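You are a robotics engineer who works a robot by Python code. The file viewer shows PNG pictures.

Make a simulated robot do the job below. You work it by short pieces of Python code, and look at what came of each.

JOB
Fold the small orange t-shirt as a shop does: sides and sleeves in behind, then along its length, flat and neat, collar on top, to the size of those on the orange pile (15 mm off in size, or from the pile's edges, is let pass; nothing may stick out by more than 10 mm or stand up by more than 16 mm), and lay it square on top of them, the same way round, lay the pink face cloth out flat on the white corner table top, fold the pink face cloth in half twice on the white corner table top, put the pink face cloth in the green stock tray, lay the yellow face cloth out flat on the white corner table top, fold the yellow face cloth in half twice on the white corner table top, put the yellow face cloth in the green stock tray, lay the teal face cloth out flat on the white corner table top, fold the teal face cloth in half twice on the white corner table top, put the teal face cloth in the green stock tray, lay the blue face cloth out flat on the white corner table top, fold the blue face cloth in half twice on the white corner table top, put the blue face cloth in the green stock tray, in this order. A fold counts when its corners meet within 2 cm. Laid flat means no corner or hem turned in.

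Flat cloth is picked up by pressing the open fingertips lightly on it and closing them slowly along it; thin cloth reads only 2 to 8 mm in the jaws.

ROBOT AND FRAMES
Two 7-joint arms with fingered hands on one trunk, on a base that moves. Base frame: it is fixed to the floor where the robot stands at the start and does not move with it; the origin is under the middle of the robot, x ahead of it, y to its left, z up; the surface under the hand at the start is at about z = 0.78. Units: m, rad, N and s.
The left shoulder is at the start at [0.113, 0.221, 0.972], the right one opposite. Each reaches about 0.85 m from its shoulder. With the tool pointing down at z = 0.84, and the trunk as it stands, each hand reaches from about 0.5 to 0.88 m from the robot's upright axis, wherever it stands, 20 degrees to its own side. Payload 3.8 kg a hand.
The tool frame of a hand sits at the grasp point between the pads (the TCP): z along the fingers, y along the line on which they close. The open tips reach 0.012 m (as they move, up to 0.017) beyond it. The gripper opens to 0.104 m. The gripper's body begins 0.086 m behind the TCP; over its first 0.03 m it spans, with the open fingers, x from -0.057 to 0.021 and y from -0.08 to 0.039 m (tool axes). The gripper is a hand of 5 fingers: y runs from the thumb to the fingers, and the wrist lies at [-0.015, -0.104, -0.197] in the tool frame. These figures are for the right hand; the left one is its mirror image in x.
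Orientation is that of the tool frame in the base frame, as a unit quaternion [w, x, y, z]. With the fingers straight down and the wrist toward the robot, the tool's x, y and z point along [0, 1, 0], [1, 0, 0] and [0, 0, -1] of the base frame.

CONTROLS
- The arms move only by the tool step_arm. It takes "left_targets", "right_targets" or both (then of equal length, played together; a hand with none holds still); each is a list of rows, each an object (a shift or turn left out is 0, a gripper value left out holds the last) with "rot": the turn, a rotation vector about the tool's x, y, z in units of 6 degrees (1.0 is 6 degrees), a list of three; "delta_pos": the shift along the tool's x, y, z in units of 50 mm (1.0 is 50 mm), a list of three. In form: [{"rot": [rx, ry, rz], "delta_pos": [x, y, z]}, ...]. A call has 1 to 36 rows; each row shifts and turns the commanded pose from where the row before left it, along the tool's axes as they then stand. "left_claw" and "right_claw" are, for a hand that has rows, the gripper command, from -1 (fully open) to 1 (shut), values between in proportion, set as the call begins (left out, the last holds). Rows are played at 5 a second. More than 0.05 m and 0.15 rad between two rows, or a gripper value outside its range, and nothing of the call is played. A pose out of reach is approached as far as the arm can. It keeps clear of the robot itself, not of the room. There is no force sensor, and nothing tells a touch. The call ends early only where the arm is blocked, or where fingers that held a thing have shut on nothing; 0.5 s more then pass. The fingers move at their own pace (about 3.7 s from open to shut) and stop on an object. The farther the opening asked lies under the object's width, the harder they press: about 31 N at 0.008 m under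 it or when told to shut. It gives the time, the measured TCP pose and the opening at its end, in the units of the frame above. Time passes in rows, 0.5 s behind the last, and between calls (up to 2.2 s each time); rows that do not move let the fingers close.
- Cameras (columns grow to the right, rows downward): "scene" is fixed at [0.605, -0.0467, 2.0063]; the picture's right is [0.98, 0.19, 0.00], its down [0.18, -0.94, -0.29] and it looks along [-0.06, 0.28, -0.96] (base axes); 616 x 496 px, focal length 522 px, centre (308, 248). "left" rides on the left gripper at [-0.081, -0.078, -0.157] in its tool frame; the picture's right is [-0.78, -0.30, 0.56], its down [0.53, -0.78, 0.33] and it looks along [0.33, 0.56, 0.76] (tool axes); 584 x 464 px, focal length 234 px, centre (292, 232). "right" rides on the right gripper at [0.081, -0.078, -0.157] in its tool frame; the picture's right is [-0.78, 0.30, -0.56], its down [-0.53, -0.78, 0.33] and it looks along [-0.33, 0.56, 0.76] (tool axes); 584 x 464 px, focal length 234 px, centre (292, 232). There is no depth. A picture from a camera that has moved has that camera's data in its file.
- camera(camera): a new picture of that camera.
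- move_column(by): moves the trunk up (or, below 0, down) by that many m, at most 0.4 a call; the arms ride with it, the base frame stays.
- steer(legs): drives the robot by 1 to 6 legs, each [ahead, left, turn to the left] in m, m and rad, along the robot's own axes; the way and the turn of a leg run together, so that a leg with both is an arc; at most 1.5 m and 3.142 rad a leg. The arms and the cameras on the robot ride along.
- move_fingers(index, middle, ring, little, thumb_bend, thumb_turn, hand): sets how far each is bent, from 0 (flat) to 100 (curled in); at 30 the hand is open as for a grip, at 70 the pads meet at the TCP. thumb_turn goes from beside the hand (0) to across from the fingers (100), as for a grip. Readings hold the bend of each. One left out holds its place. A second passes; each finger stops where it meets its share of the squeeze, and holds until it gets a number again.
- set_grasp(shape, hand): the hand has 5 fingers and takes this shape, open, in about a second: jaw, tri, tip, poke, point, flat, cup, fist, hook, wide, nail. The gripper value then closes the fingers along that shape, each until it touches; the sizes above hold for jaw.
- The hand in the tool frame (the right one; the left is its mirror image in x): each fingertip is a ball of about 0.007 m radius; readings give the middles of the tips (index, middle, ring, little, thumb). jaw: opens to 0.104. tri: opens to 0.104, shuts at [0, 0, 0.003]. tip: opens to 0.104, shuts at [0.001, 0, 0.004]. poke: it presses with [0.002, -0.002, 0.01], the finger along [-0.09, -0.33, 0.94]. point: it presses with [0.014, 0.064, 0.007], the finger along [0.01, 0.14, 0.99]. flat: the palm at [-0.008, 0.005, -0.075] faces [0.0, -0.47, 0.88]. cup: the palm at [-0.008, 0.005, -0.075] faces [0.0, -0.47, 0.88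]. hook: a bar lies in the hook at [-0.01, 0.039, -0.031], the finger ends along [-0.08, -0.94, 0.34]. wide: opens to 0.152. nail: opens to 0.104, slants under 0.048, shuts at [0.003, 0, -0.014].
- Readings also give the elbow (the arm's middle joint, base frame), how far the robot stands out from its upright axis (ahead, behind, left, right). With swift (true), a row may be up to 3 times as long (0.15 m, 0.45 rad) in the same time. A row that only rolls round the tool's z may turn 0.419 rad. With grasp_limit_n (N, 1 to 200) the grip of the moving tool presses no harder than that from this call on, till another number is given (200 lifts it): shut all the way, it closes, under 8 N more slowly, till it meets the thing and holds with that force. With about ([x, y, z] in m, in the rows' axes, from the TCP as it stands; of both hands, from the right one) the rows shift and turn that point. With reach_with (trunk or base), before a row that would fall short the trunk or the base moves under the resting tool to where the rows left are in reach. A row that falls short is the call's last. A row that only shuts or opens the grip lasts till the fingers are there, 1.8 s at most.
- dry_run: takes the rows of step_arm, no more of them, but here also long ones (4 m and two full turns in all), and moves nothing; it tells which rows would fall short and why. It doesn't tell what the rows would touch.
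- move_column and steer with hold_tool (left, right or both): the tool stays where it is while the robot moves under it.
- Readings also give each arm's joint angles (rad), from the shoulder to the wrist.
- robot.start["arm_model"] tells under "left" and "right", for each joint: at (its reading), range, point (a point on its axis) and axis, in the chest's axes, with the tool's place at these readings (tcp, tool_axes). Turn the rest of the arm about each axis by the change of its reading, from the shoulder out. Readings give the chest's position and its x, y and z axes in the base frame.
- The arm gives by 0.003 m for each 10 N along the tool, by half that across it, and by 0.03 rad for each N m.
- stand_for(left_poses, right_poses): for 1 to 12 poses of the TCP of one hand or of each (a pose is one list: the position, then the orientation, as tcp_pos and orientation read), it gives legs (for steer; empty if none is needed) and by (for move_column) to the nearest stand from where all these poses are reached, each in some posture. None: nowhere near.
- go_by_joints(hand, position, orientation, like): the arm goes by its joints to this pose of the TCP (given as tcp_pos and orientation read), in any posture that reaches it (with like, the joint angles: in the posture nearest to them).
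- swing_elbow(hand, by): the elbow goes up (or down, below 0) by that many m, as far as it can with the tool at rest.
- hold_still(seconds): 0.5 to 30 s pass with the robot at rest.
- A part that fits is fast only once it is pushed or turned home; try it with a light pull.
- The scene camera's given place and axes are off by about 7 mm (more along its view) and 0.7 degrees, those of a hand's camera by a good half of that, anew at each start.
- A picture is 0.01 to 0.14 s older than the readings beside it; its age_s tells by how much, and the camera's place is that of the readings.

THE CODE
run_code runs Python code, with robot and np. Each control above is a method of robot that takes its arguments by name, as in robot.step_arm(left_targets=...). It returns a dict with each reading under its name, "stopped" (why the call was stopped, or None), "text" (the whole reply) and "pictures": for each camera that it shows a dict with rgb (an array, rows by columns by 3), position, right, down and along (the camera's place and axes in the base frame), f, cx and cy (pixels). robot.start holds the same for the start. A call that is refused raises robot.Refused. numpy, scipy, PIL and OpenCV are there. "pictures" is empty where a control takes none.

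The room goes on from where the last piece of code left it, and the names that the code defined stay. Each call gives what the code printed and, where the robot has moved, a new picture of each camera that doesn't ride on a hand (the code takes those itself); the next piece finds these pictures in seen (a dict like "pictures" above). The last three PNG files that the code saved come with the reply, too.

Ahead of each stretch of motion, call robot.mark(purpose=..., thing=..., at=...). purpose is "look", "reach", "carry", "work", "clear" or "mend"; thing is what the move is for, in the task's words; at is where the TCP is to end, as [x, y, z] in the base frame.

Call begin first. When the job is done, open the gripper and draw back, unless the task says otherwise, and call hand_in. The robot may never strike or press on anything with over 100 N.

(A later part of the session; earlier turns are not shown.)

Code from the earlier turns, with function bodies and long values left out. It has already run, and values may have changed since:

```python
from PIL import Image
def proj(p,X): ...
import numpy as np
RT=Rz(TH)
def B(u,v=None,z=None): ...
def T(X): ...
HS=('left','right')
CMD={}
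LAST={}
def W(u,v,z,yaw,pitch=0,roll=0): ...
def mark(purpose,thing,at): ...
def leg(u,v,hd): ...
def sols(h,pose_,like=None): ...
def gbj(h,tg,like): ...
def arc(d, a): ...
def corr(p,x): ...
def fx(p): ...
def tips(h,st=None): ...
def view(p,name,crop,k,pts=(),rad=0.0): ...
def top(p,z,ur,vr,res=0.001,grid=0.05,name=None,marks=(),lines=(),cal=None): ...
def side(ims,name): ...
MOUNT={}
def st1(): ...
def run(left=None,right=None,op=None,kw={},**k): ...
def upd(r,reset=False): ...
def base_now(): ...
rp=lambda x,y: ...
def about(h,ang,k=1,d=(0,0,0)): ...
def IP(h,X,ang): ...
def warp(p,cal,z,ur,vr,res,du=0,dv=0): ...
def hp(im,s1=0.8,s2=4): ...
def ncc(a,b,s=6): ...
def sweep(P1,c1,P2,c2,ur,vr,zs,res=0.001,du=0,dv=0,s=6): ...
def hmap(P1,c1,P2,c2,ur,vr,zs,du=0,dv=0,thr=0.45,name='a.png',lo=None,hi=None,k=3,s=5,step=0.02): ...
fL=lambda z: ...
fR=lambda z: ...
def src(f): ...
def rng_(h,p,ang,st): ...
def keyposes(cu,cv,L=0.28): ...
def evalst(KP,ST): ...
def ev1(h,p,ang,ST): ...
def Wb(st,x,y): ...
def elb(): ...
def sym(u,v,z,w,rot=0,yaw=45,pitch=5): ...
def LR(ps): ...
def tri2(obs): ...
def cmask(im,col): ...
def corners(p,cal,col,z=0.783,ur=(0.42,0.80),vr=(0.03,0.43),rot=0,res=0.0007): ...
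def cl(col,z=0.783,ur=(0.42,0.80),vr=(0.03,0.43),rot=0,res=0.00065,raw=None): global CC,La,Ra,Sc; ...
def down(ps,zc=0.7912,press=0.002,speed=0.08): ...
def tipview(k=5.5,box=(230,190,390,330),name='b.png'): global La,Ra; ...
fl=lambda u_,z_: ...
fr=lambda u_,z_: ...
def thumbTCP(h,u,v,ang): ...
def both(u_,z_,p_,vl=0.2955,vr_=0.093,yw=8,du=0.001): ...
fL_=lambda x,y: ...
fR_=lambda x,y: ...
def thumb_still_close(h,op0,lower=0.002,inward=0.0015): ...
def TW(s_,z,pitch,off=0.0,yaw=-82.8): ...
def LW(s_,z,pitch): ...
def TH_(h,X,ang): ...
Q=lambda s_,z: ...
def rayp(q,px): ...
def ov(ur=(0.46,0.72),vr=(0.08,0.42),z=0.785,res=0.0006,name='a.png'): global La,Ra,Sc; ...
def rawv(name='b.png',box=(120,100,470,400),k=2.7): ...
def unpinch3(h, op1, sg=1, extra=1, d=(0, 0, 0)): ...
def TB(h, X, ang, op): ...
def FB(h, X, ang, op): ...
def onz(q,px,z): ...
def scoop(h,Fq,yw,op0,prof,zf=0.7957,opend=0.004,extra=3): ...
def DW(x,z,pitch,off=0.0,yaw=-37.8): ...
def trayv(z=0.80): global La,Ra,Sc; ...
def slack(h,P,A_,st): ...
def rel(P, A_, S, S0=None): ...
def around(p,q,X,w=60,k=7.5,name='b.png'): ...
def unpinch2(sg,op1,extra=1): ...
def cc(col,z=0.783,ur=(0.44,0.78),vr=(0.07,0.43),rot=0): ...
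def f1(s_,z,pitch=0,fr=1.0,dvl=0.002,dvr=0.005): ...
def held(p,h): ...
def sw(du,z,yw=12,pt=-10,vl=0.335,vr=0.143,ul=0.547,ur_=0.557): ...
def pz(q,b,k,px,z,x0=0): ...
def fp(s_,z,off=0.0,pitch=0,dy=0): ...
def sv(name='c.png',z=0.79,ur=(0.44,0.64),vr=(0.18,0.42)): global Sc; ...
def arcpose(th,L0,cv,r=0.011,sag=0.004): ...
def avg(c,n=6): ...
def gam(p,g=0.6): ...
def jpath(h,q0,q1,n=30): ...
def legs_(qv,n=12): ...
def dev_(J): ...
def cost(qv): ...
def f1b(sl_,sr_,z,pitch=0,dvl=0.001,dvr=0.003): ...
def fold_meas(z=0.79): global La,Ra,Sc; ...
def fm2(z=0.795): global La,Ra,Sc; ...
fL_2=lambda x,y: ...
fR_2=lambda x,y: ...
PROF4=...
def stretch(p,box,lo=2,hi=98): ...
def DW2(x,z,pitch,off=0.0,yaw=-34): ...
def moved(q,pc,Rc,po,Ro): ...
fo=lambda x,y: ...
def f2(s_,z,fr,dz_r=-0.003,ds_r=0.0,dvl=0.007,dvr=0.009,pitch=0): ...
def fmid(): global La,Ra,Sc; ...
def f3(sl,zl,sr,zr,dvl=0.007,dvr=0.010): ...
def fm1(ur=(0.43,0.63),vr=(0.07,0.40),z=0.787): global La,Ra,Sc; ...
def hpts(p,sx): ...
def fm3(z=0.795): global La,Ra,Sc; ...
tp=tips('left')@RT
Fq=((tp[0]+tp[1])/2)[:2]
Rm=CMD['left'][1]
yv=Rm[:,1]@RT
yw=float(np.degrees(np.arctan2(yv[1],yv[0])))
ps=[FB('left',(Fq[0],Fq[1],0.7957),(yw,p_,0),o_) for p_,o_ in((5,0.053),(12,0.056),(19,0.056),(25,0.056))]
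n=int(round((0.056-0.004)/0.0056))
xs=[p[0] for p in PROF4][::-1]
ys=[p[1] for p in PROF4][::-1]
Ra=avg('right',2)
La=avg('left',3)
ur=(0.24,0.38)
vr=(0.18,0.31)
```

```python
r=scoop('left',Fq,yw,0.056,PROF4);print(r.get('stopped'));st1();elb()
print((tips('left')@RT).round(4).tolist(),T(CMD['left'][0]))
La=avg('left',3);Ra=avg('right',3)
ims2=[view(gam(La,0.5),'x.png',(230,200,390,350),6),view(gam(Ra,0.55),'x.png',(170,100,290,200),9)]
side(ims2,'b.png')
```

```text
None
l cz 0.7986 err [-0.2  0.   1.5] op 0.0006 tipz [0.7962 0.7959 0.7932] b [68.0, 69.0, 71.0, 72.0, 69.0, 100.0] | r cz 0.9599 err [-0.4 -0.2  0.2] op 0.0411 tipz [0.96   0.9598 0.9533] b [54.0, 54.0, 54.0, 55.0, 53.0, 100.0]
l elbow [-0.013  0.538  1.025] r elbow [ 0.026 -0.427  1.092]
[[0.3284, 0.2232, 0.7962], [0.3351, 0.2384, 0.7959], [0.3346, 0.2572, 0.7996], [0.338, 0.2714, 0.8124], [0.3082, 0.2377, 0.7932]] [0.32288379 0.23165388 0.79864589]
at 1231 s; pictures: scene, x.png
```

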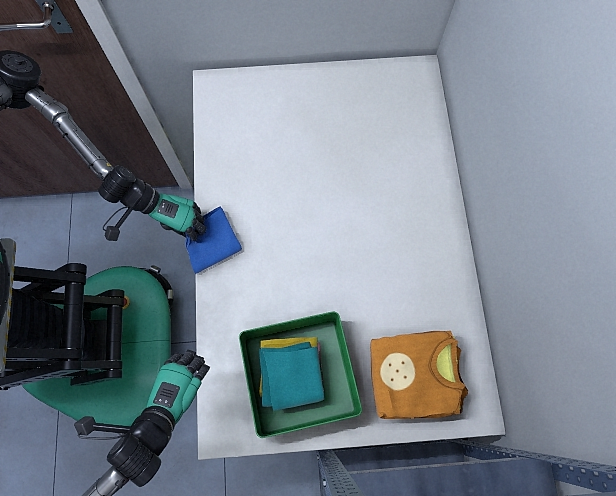

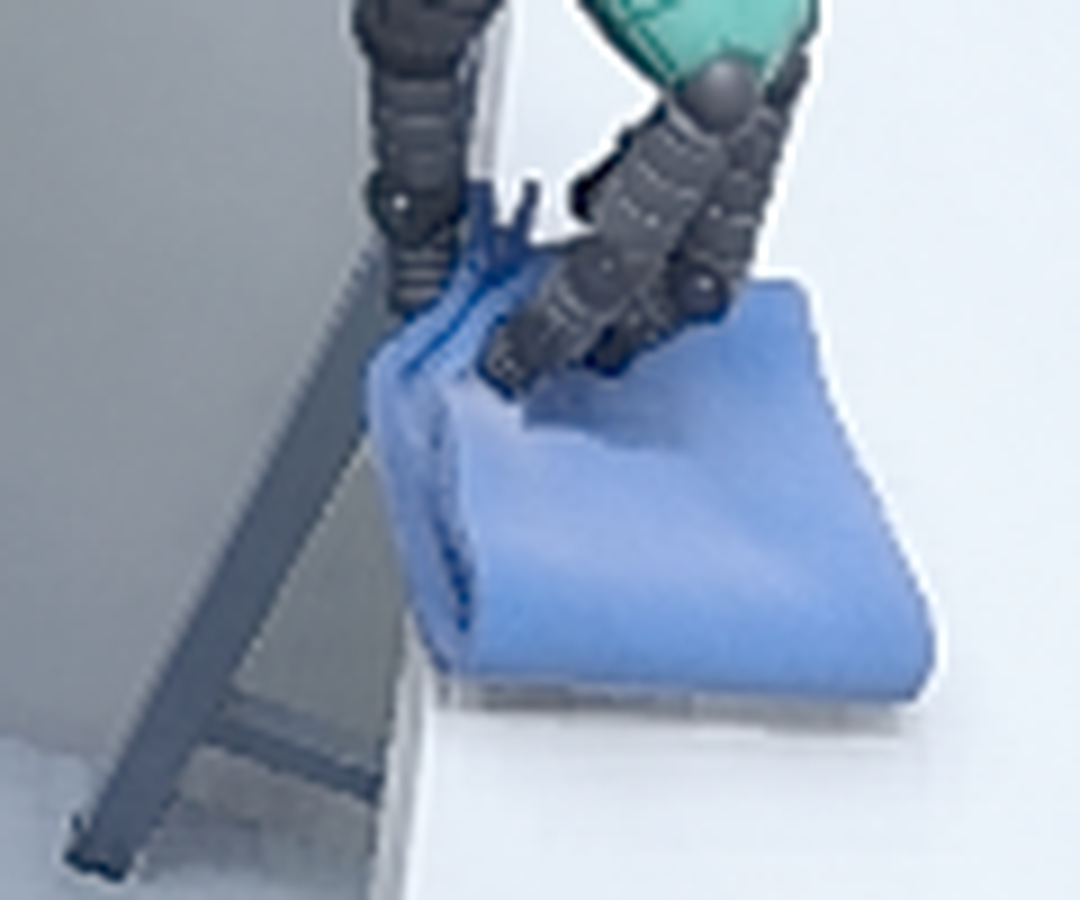

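View /workdir/runs/start0/b.png

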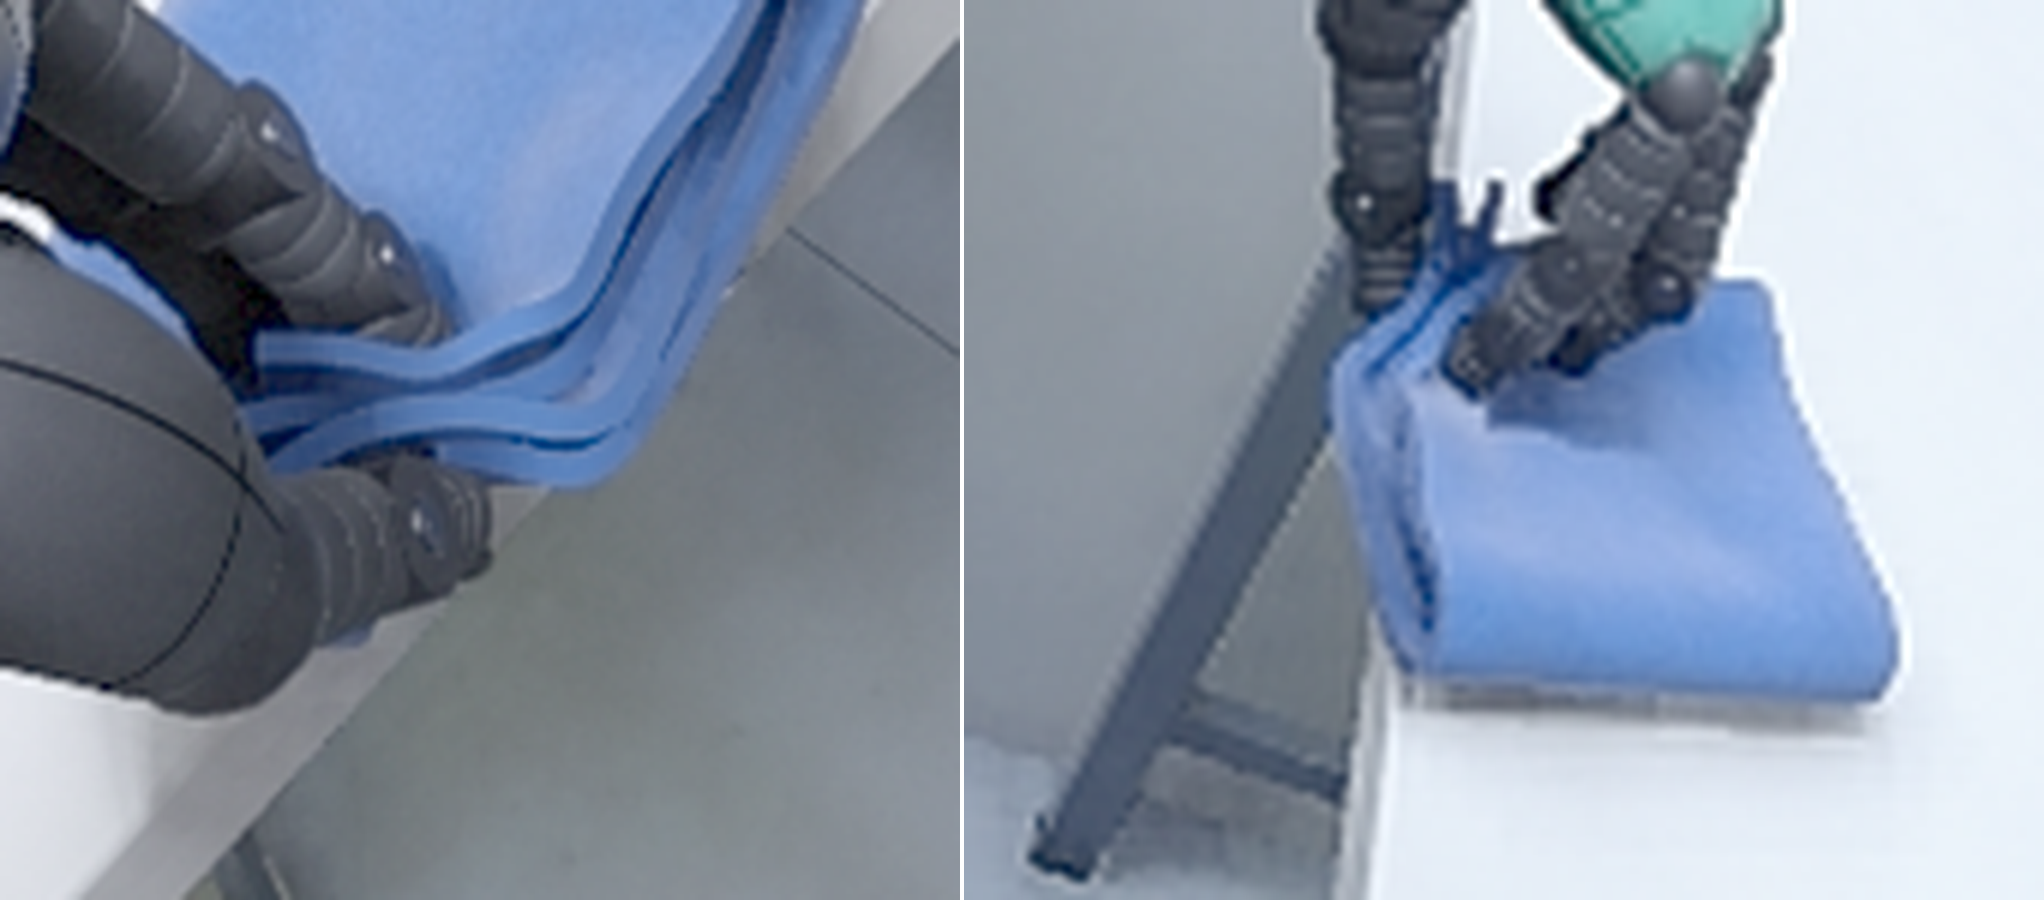

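```python
q=corr(La,MOUNT['left']);C=T(q['position']);print(C)
def ray(q,x,y):
    d=np.array(q['along'])+np.array(q['right'])*(x-q['cx'])/q['f']+np.array(q['down'])*(y-q['cy'])/q['f'];return T(d/np.linalg.norm(d))
tp=tips('left')@RT;th=tp[4];nv=np.array([np.cos(np.radians(yw)),np.sin(np.radians(yw)),0]);sv_=np.array([-nv[1],nv[0],0])
for nm,px,o_ in(('L1',(440,458),0.008),('L1',(440,458),0.005),('L1',(440,458),0.002),('L2',(270,465),0.006),('L3',(245,412),0.012),('L4',(257,345),0.02)):
    d=ray(q,230+px[0]/6,200+px[1]/6);t=((th-C)@nv+o_)/(d@nv);X=C+t*d;print(nm,o_,'side',round((X-th)@sv_,4),'up',round(X[2]-th[2],4))
print((proj(q,B(th))-np.array([230,200]))*6)
view(gam(La,0.45),'c.png',(260,245,350,320),14);
```

```text
[0.19623799 0.19506584 0.94069673]
L1 0.008 side -0.0043 up 0.0016
L1 0.005 side -0.0066 up 0.0061
L1 0.002 side -0.0089 up 0.0106
L2 0.006 side 0.0082 up 0.0228
L3 0.012 side 0.0075 up 0.0269
L4 0.02 side 0.0035 up 0.0273
[435.84564948 528.420157  ]
at 1231 s; pictures: c.png
```

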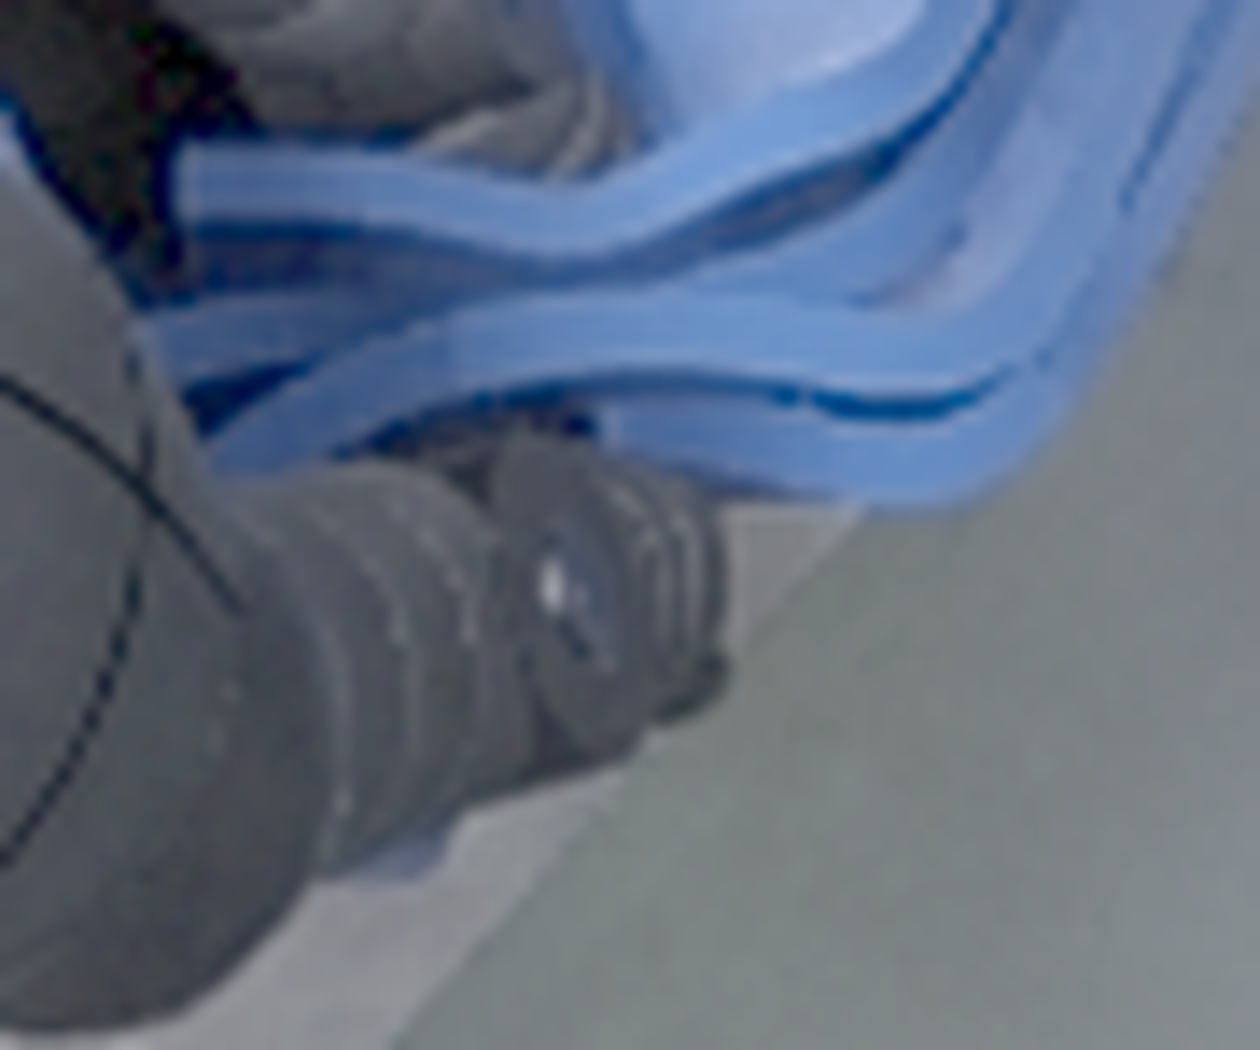

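```python
G0=T(CMD['left'][0]);dg=np.array([np.cos(np.radians(yw)),np.sin(np.radians(yw))])
def lf(s_,z,pt=8.5): 
    q_=G0[:2]+dg*s_;return W(q_[0],q_[1],z,yw,pt,0)
mark('carry','blue face cloth',lf(0.10,0.935))
run(left=[lf(0.006,0.825),lf(0.03,0.865)],speed=0.05);st1();elb()
La=avg('left',3);Ra=avg('right',3)
a_=view(gam(La,0.5),None,(230,200,390,350),6) if False else Image.fromarray(np.asarray(gam(La,0.5)['rgb']).astype(np.uint8)).crop((230,200,390,350)).resize((960,900),Image.BICUBIC)
def crop(p,box,k,g=0.55): return Image.fromarray(np.asarray(gam(p,g)['rgb']).astype(np.uint8)).crop(box).resize((int((box[2]-box[0])*k),int((box[3]-box[1])*k)),Image.BICUBIC)
side([a_,crop(Ra,(180,80,300,190),8)],'b.png')
```

```text
l cz 0.8650 err [-0.8 -0.3 -0.2] op 0.0004 tipz [0.8609 0.8606 0.8592] b [68.0, 68.0, 71.0, 72.0, 67.0, 100.0] | r cz 0.9599 err [-0.2 -0.1  0.1] op 0.0411 tipz [0.9599 0.9597 0.9532] b [54.0, 54.0, 54.0, 55.0, 53.0, 100.0]
l elbow [0.017 0.531 1.026] r elbow [ 0.026 -0.427  1.092]
at 1233 s; pictures: scene, b.png
```

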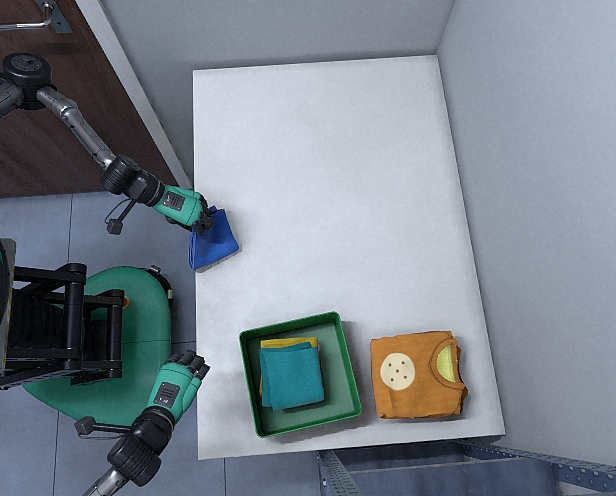

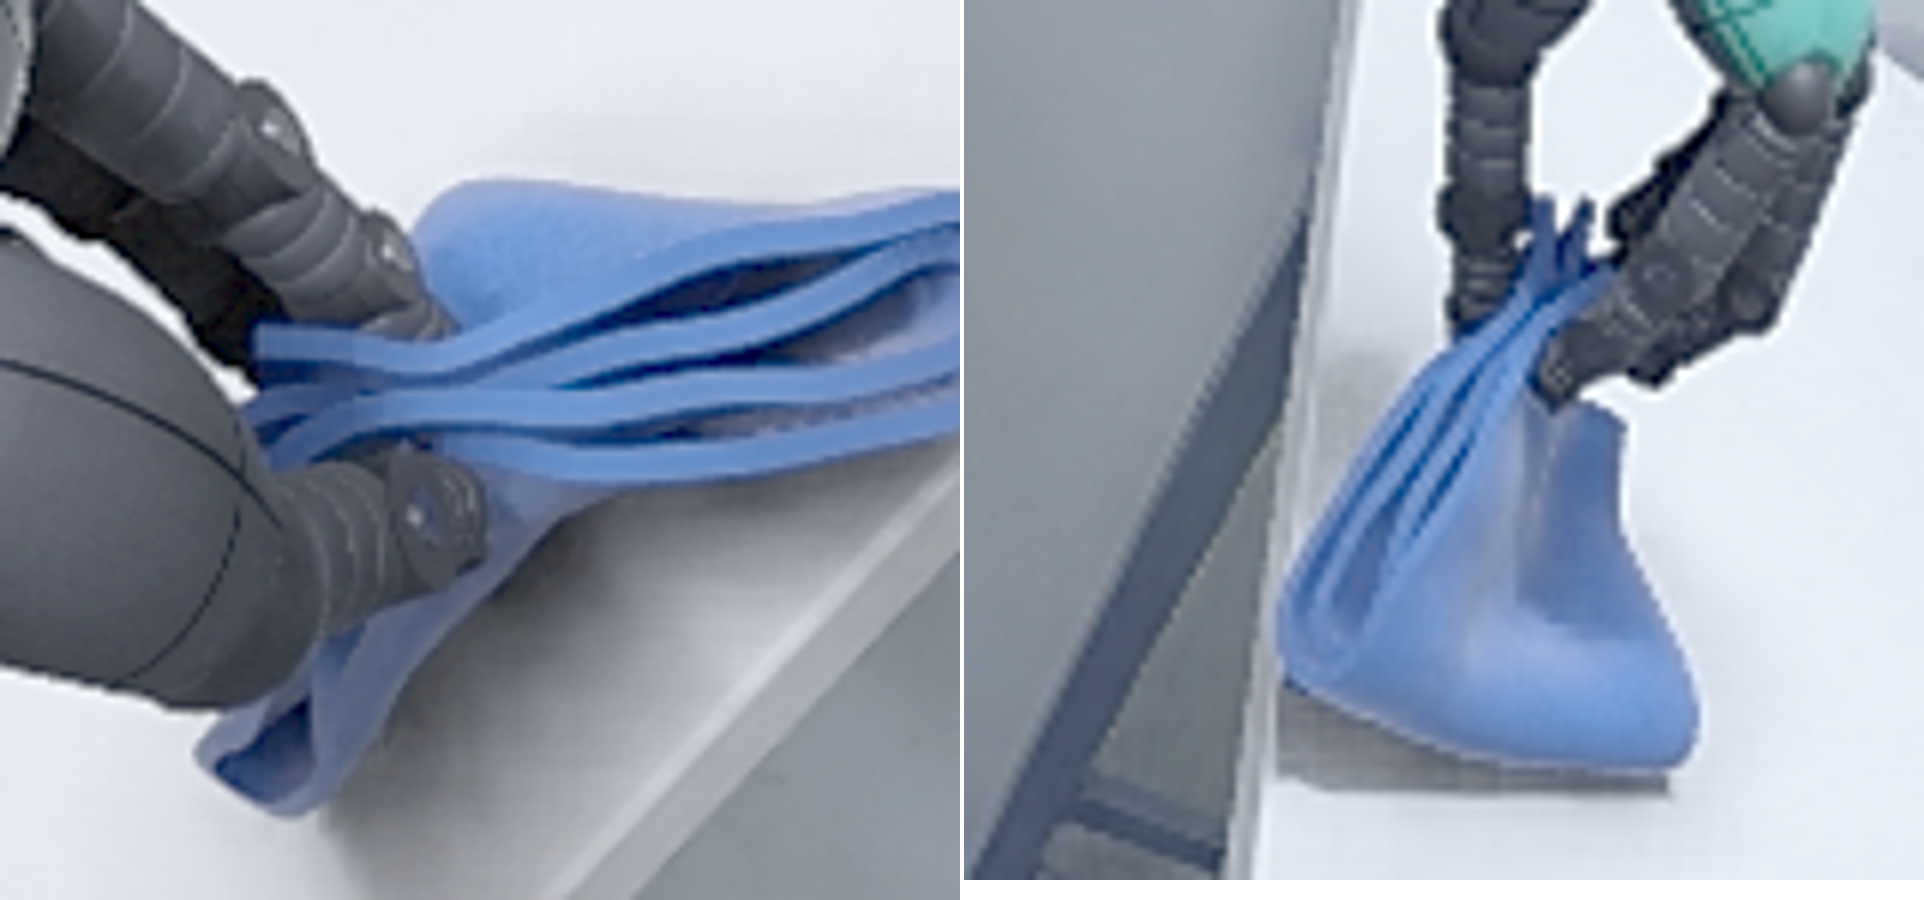

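```python
run(left=[lf(0.07,0.905),lf(0.10,0.935),W(0.425,0.178,0.975,-26,9,0)],speed=0.07);st1();elb()
La=avg('left',3);Ra=avg('right',3)
side([crop(La,(230,200,390,350),6,0.5),crop(Ra,(180,20,360,200),5)],'b.png')
print({k:v for k,v in LAST.items() if 'joint' in k} if isinstance(LAST,dict) else type(LAST))
print(T(CMD['right'][0]))
```

```text
l cz 0.9750 err [-0.8 -0.8 -0.3] op 0.0004 tipz [0.9709 0.9706 0.9689] b [68.0, 68.0, 72.0, 72.0, 67.0, 100.0] | r cz 0.9599 err [-0.1 -0.2  0.1] op 0.0411 tipz [0.9599 0.9597 0.9532] b [54.0, 54.0, 54.0, 55.0, 53.0, 100.0]
l elbow [0.109 0.477 1.023] r elbow [ 0.026 -0.427  1.092]
{'left_joint angles': [0.878, 0.777, -0.686, 2.059, 0.808, -1.288, 0.456], 'right_joint angles': [0.759, 1.234, -0.62, 2.056, 1.798, -1.072, -0.634], "left joints allow a turn about the tool's z of": [3.316, -2.443]}
[ 0.32991594 -0.11930528  0.9599    ]
at 1237 s; pictures: scene, b.png
```

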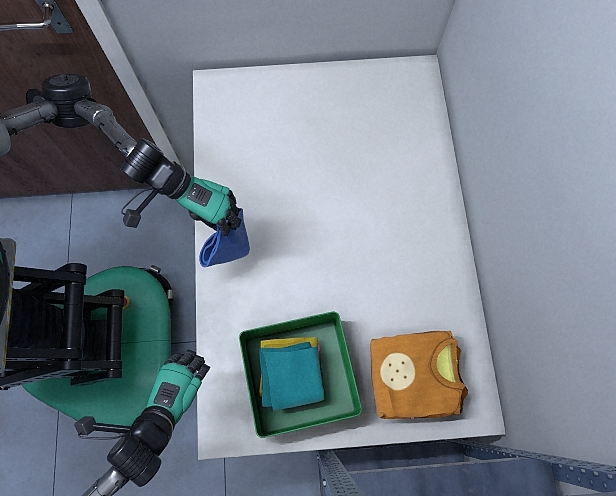

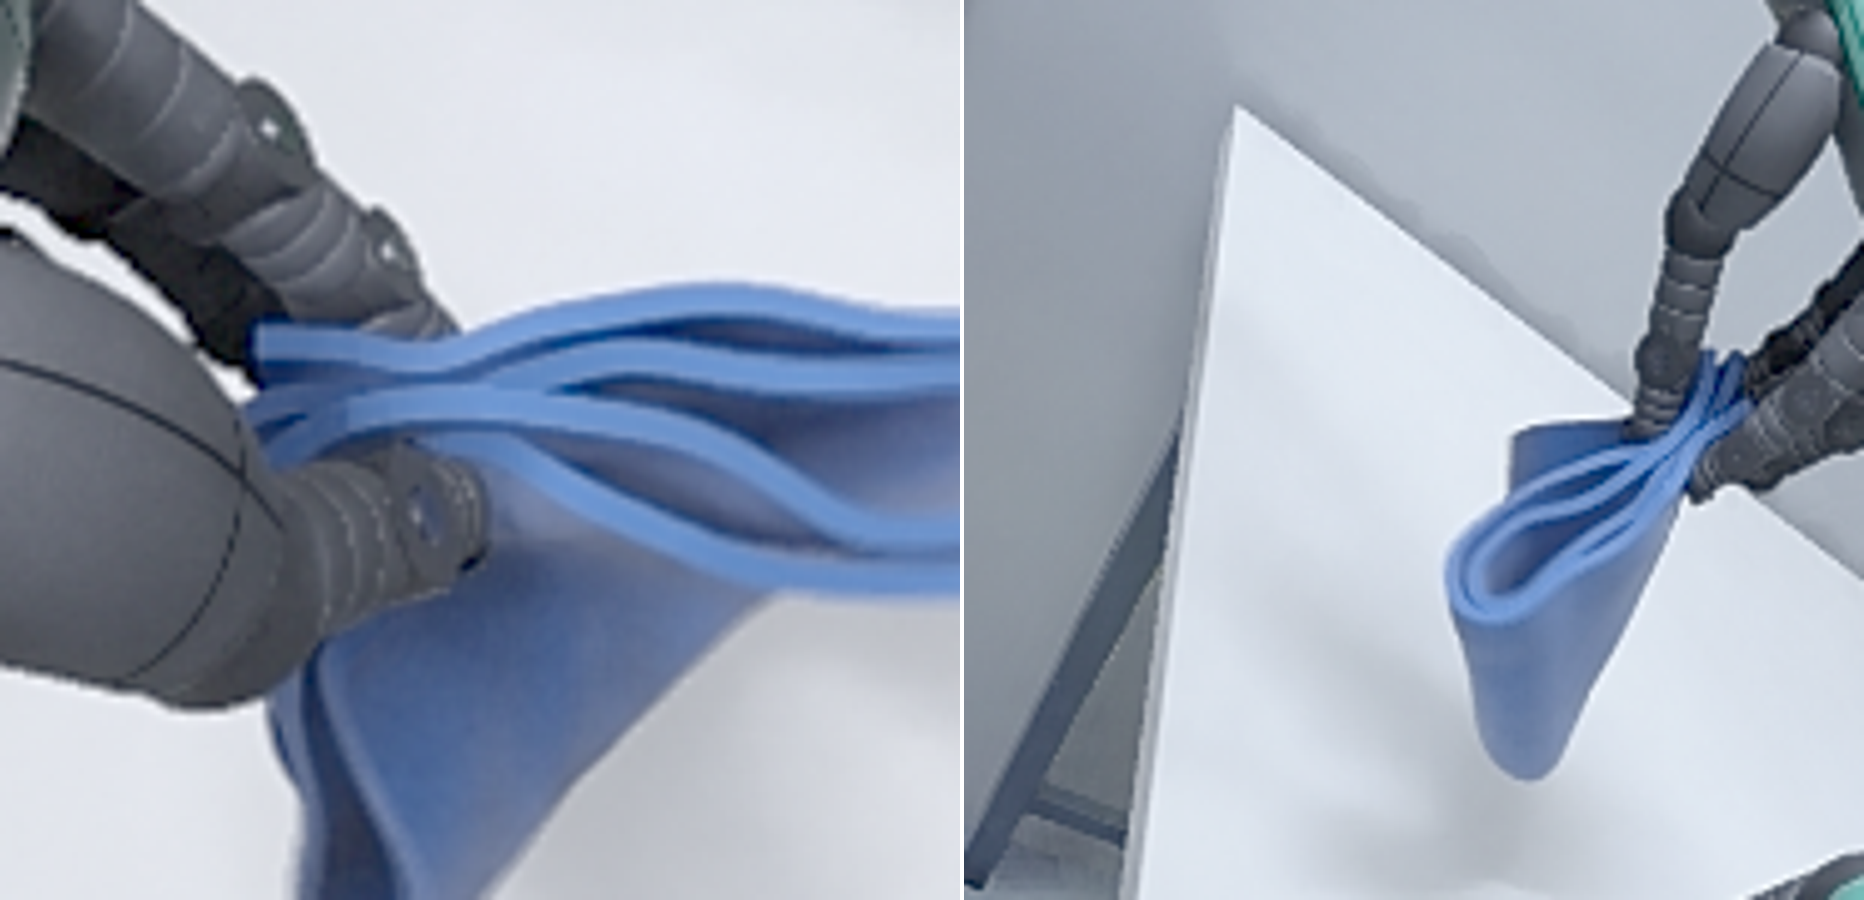

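```python
tg=W(0.32,-0.26,1.0,55,3,0);like=np.array([0.25,1.02,0.27,1.99,1.6,-1.56,-0.57])
q0=np.array(LAST['right_joint angles'])
qs,mg,El,sl=sols('right',tg);i=np.argmin(np.linalg.norm(qs-like,axis=1));print(qs[i].round(2),mg[i],El[i].round(3))
J=jpath('right',q0,qs[i],8);print(J.shape,dev_(J));print(J.round(3).reshape(8,-1))
```

```text
[ 0.24  1.02  0.28  1.99  1.6  -1.56 -0.58] 0.44922587332296793 [-0.015 -0.41   1.028]
(8, 7, 3) 0.017930745427175668
[[ 0.026 -0.427  1.092  0.299 -0.249  1.14   0.33  -0.12   0.96   0.352
  -0.059  0.969  0.308 -0.18   0.951  0.396 -0.084  0.988  0.22  -0.186
   1.104]
 [ 0.025 -0.424  1.083  0.3   -0.257  1.151  0.334 -0.131  0.97   0.356
  -0.07   0.979  0.311 -0.191  0.961  0.4   -0.095  0.998  0.222 -0.194
   1.114]
 [ 0.022 -0.422  1.073  0.3   -0.268  1.161  0.336 -0.145  0.978  0.36
  -0.085  0.987  0.313 -0.205  0.97   0.403 -0.11   1.007  0.223 -0.204
   1.123]
 [ 0.018 -0.42   1.064  0.297 -0.282  1.17   0.338 -0.162  0.986  0.363
  -0.103  0.993  0.312 -0.222  0.978  0.406 -0.129  1.014  0.222 -0.216
   1.131]
 [ 0.012 -0.417  1.054  0.293 -0.299  1.178  0.337 -0.183  0.992  0.365
  -0.124  0.999  0.31  -0.241  0.985  0.407 -0.152  1.019  0.221 -0.231
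   1.138]
 [ 0.005 -0.415  1.045  0.287 -0.319  1.184  0.335 -0.206  0.996  0.365
  -0.149  1.002  0.304 -0.263  0.991  0.406 -0.179  1.023  0.218 -0.247
   1.144]
 [-0.004 -0.413  1.036  0.279 -0.34   1.188  0.33  -0.232  0.999  0.363
  -0.177  1.004  0.296 -0.288  0.994  0.402 -0.208  1.024  0.212 -0.265
   1.149]
 [-0.014 -0.41   1.028  0.267 -0.363  1.192  0.321 -0.261  1.     0.358
  -0.208  1.004  0.284 -0.314  0.997  0.396 -0.241  1.023  0.205 -0.285
   1.153]]
at 1237 s; pictures: none, as the robot has not moved
```

```python
mark('clear','blue face cloth',tg)
r=gbj('right',tg,like);print(r.get('stopped'),LAST['right_joint angles'])
l2=W(0.415,0.09,1.058,-33,12,0)
mark('carry','blue face cloth',l2)
run(left=[W(0.423,0.15,1.012,-29,10,0),l2],speed=0.09);st1();elb()
print(T(CMD['left'][0]),T(CMD['right'][0]))
La=avg('left',2);Ra=avg('right',2)
side([crop(La,(230,200,390,350),5,0.5),crop(Ra,(100,0,450,300),2.5)],'b.png')
```

```text
None [0.239, 1.018, 0.284, 1.998, 1.6, -1.56, -0.576]
l cz 1.0580 err [-0.5 -0.7  0. ] op 0.0004 tipz [1.0544 1.0544 1.051 ] b [67.0, 68.0, 72.0, 72.0, 67.0, 100.0] | r cz 1.0000 err [ 0.5  1.  -0.1] op 0.0411 tipz [0.9972 0.9973 0.9956] b [54.0, 54.0, 54.0, 55.0, 53.0, 100.0]
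l elbow [0.173 0.42  1.047] r elbow [-0.014 -0.409  1.026]
[0.415 0.09  1.058] [ 0.32 -0.26  1.  ]
at 1241 s; pictures: scene, b.png
```

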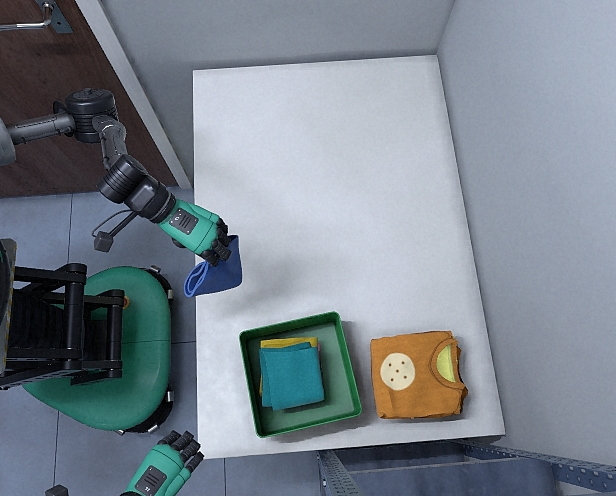

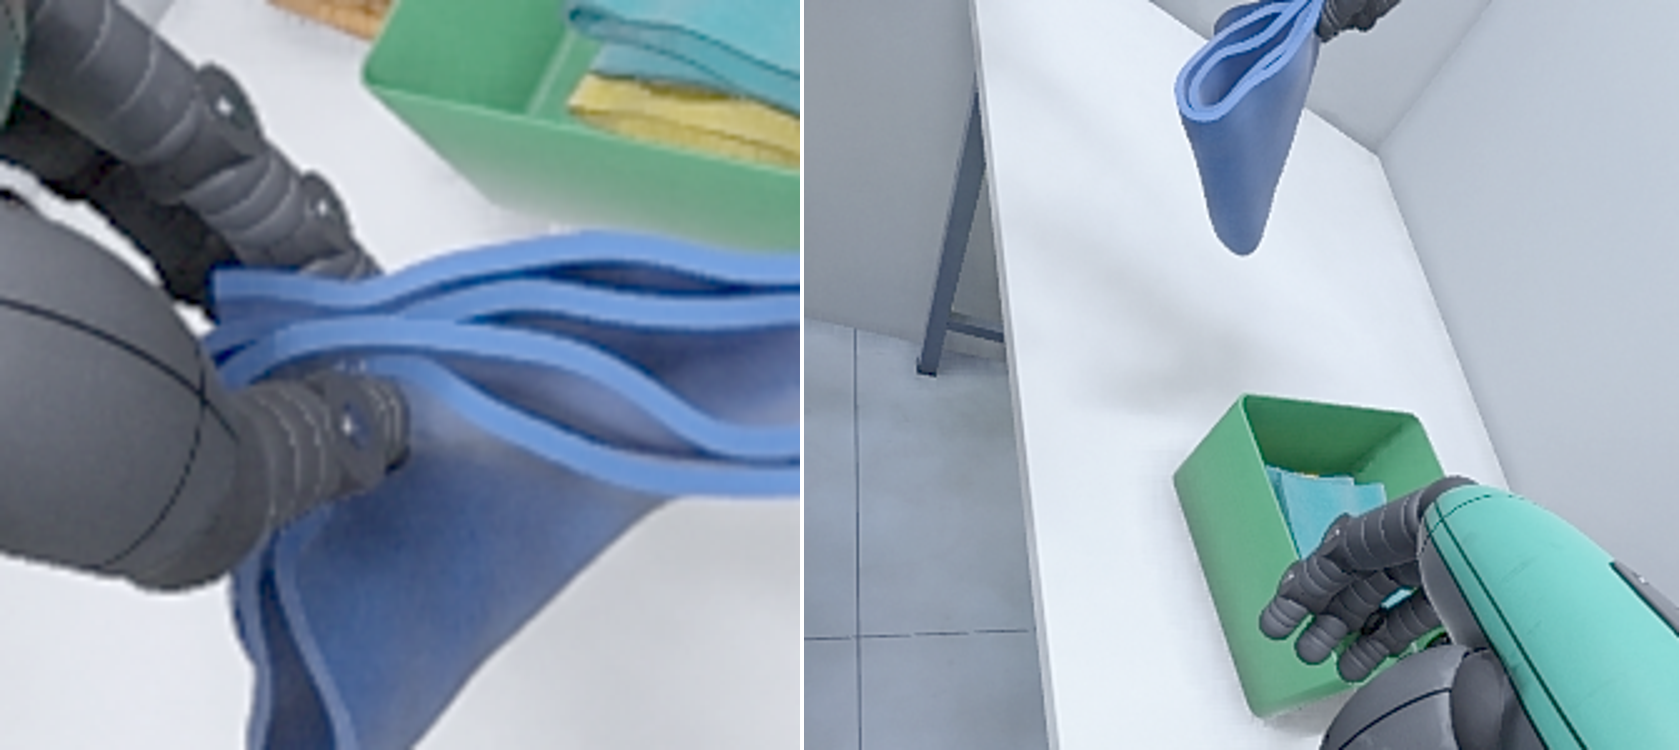

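```python
Sc=avg('scene',4);ScT0=Sc
q=corr(Ra,MOUNT['right']);C=T(q['position'])
d=ray(q,100+(1243-804)/2.5,255/2.5)
for vv in (0.05,0.07,0.09,0.11): print(vv,(C+d*(vv-C[1])/d[1]).round(3))
side([top(gam(Sc,0.7),0.845,(0.42,0.70),(-0.27,0.03),res=0.0004,grid=0.02),top(gam(Sc,0.7),0.97,(0.30,0.58),(-0.06,0.24),res=0.0004,grid=0.02)],'a.png')
```

```text
0.05 [0.43  0.05  0.931]
0.07 [0.443 0.07  0.917]
0.09 [0.457 0.09  0.904]
0.11 [0.47 0.11 0.89]
at 1241 s; pictures: a.png
```

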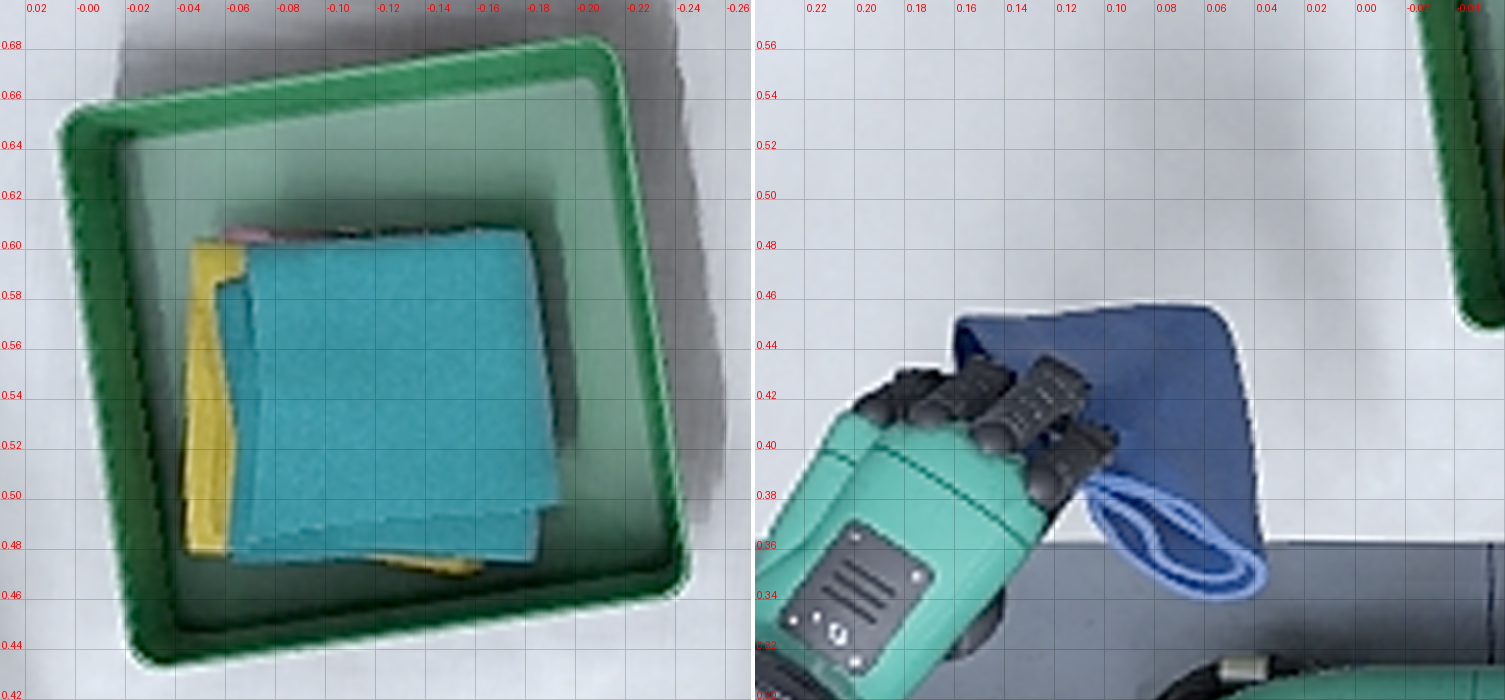

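```python
d,a=leg(0.045,0.0,-5);print(d,a)
mark('carry','blue face cloth',DW(0.014,1.058,13,0.04))
upd(robot.steer(legs=[arc(d,a)]),True)
ERR={h:np.zeros(3) for h in HS}
print(base_now());st1();elb();print(T(CMD['left'][0]),T(CMD['right'][0]),T(DW(0.014,1.058,13,0.04)[0]))
Sc=avg('scene',3);La=avg('left',2);Ra=avg('right',2)
side([crop(La,(150,50,500,400),2.5,0.6),crop(Ra,(100,0,450,350),2.5,0.6)],'b.png')
```

```text
[ 0.15049818 -0.05880452  0.        ] -0.08274042854059527
(np.float64(0.05002483748545047), np.float64(0.007504374361282168), np.float64(-5.014872349105936))
l cz 1.0586 err [0. 0. 0.] op 0.0004 tipz [1.055  1.0551 1.0516] b [67.0, 68.0, 72.0, 72.0, 67.0, 100.0] | r cz 1.0005 err [0. 0. 0.] op 0.0411 tipz [0.9978 0.9978 0.9962] b [54.0, 54.0, 54.0, 55.0, 53.0, 100.0]
l elbow [0.354 0.337 1.047] r elbow [ 0.099 -0.474  1.026]
[ 0.56630721 -0.01155943  1.0586    ] [ 0.44353758 -0.35172224  1.0005    ] [ 0.59457845 -0.0999745   1.058     ]
at 1244 s; pictures: scene, b.png
```

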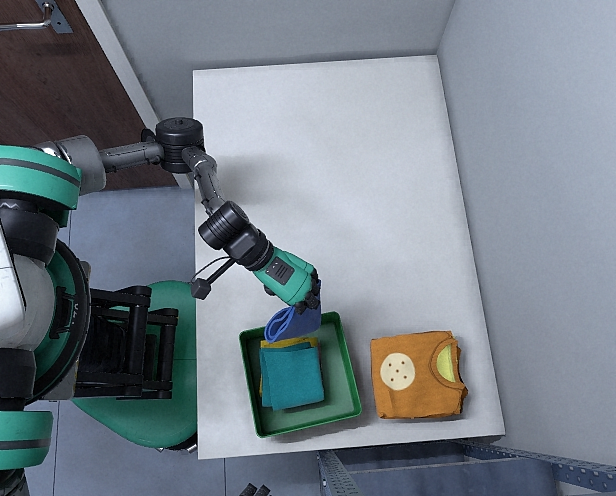

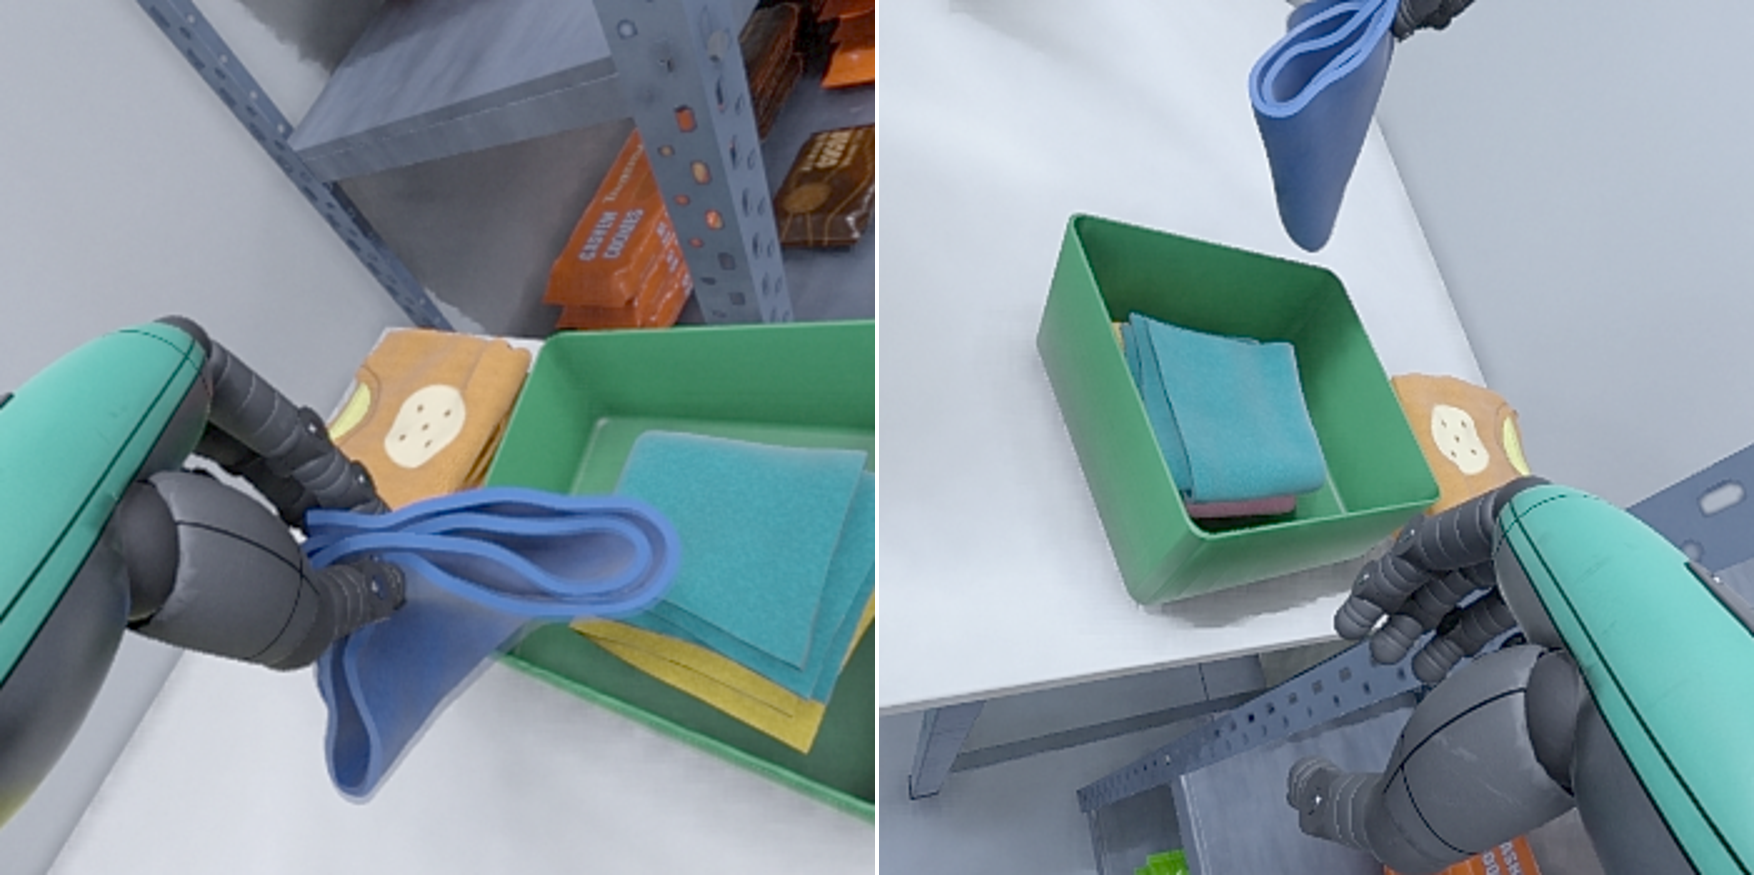

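```python
qL=corr(La,MOUNT['left']);qR=corr(Ra,MOUNT['right']);qS=fx(Sc)
Lp=lambda x,y:(qL,150+x/2.5,50+y/2.5);Rp=lambda x,y:(qR,100+(x-879)/2.5,y/2.5)
print('nl',tri2([Lp(802,670),Rp(1130,314)]).round(4))
print('nr',tri2([Lp(866,450),Rp(1191,499)]).round(4))
print('fr',tri2([Lp(643,436),Rp(1323,482)]).round(4))
ims_=[]
for z in (0.835,0.845,0.855):
    ims_.append(np.vstack([np.asarray(top(gam(p,0.7),z,(0.45,0.64),(-0.22,-0.02),res=0.0004,grid=0.02,cal=c)) for p,c in((La,MOUNT['left']),(Ra,MOUNT['right']),(ScT0,None))]))
Image.fromarray(np.hstack(ims_)).save('a.png')
```

```text
nl [ 0.4792 -0.0662  0.8544]
nr [ 0.4963 -0.192   0.8354]
fr [ 0.6083 -0.1742  0.8355]
at 1244 s; pictures: a.png
```

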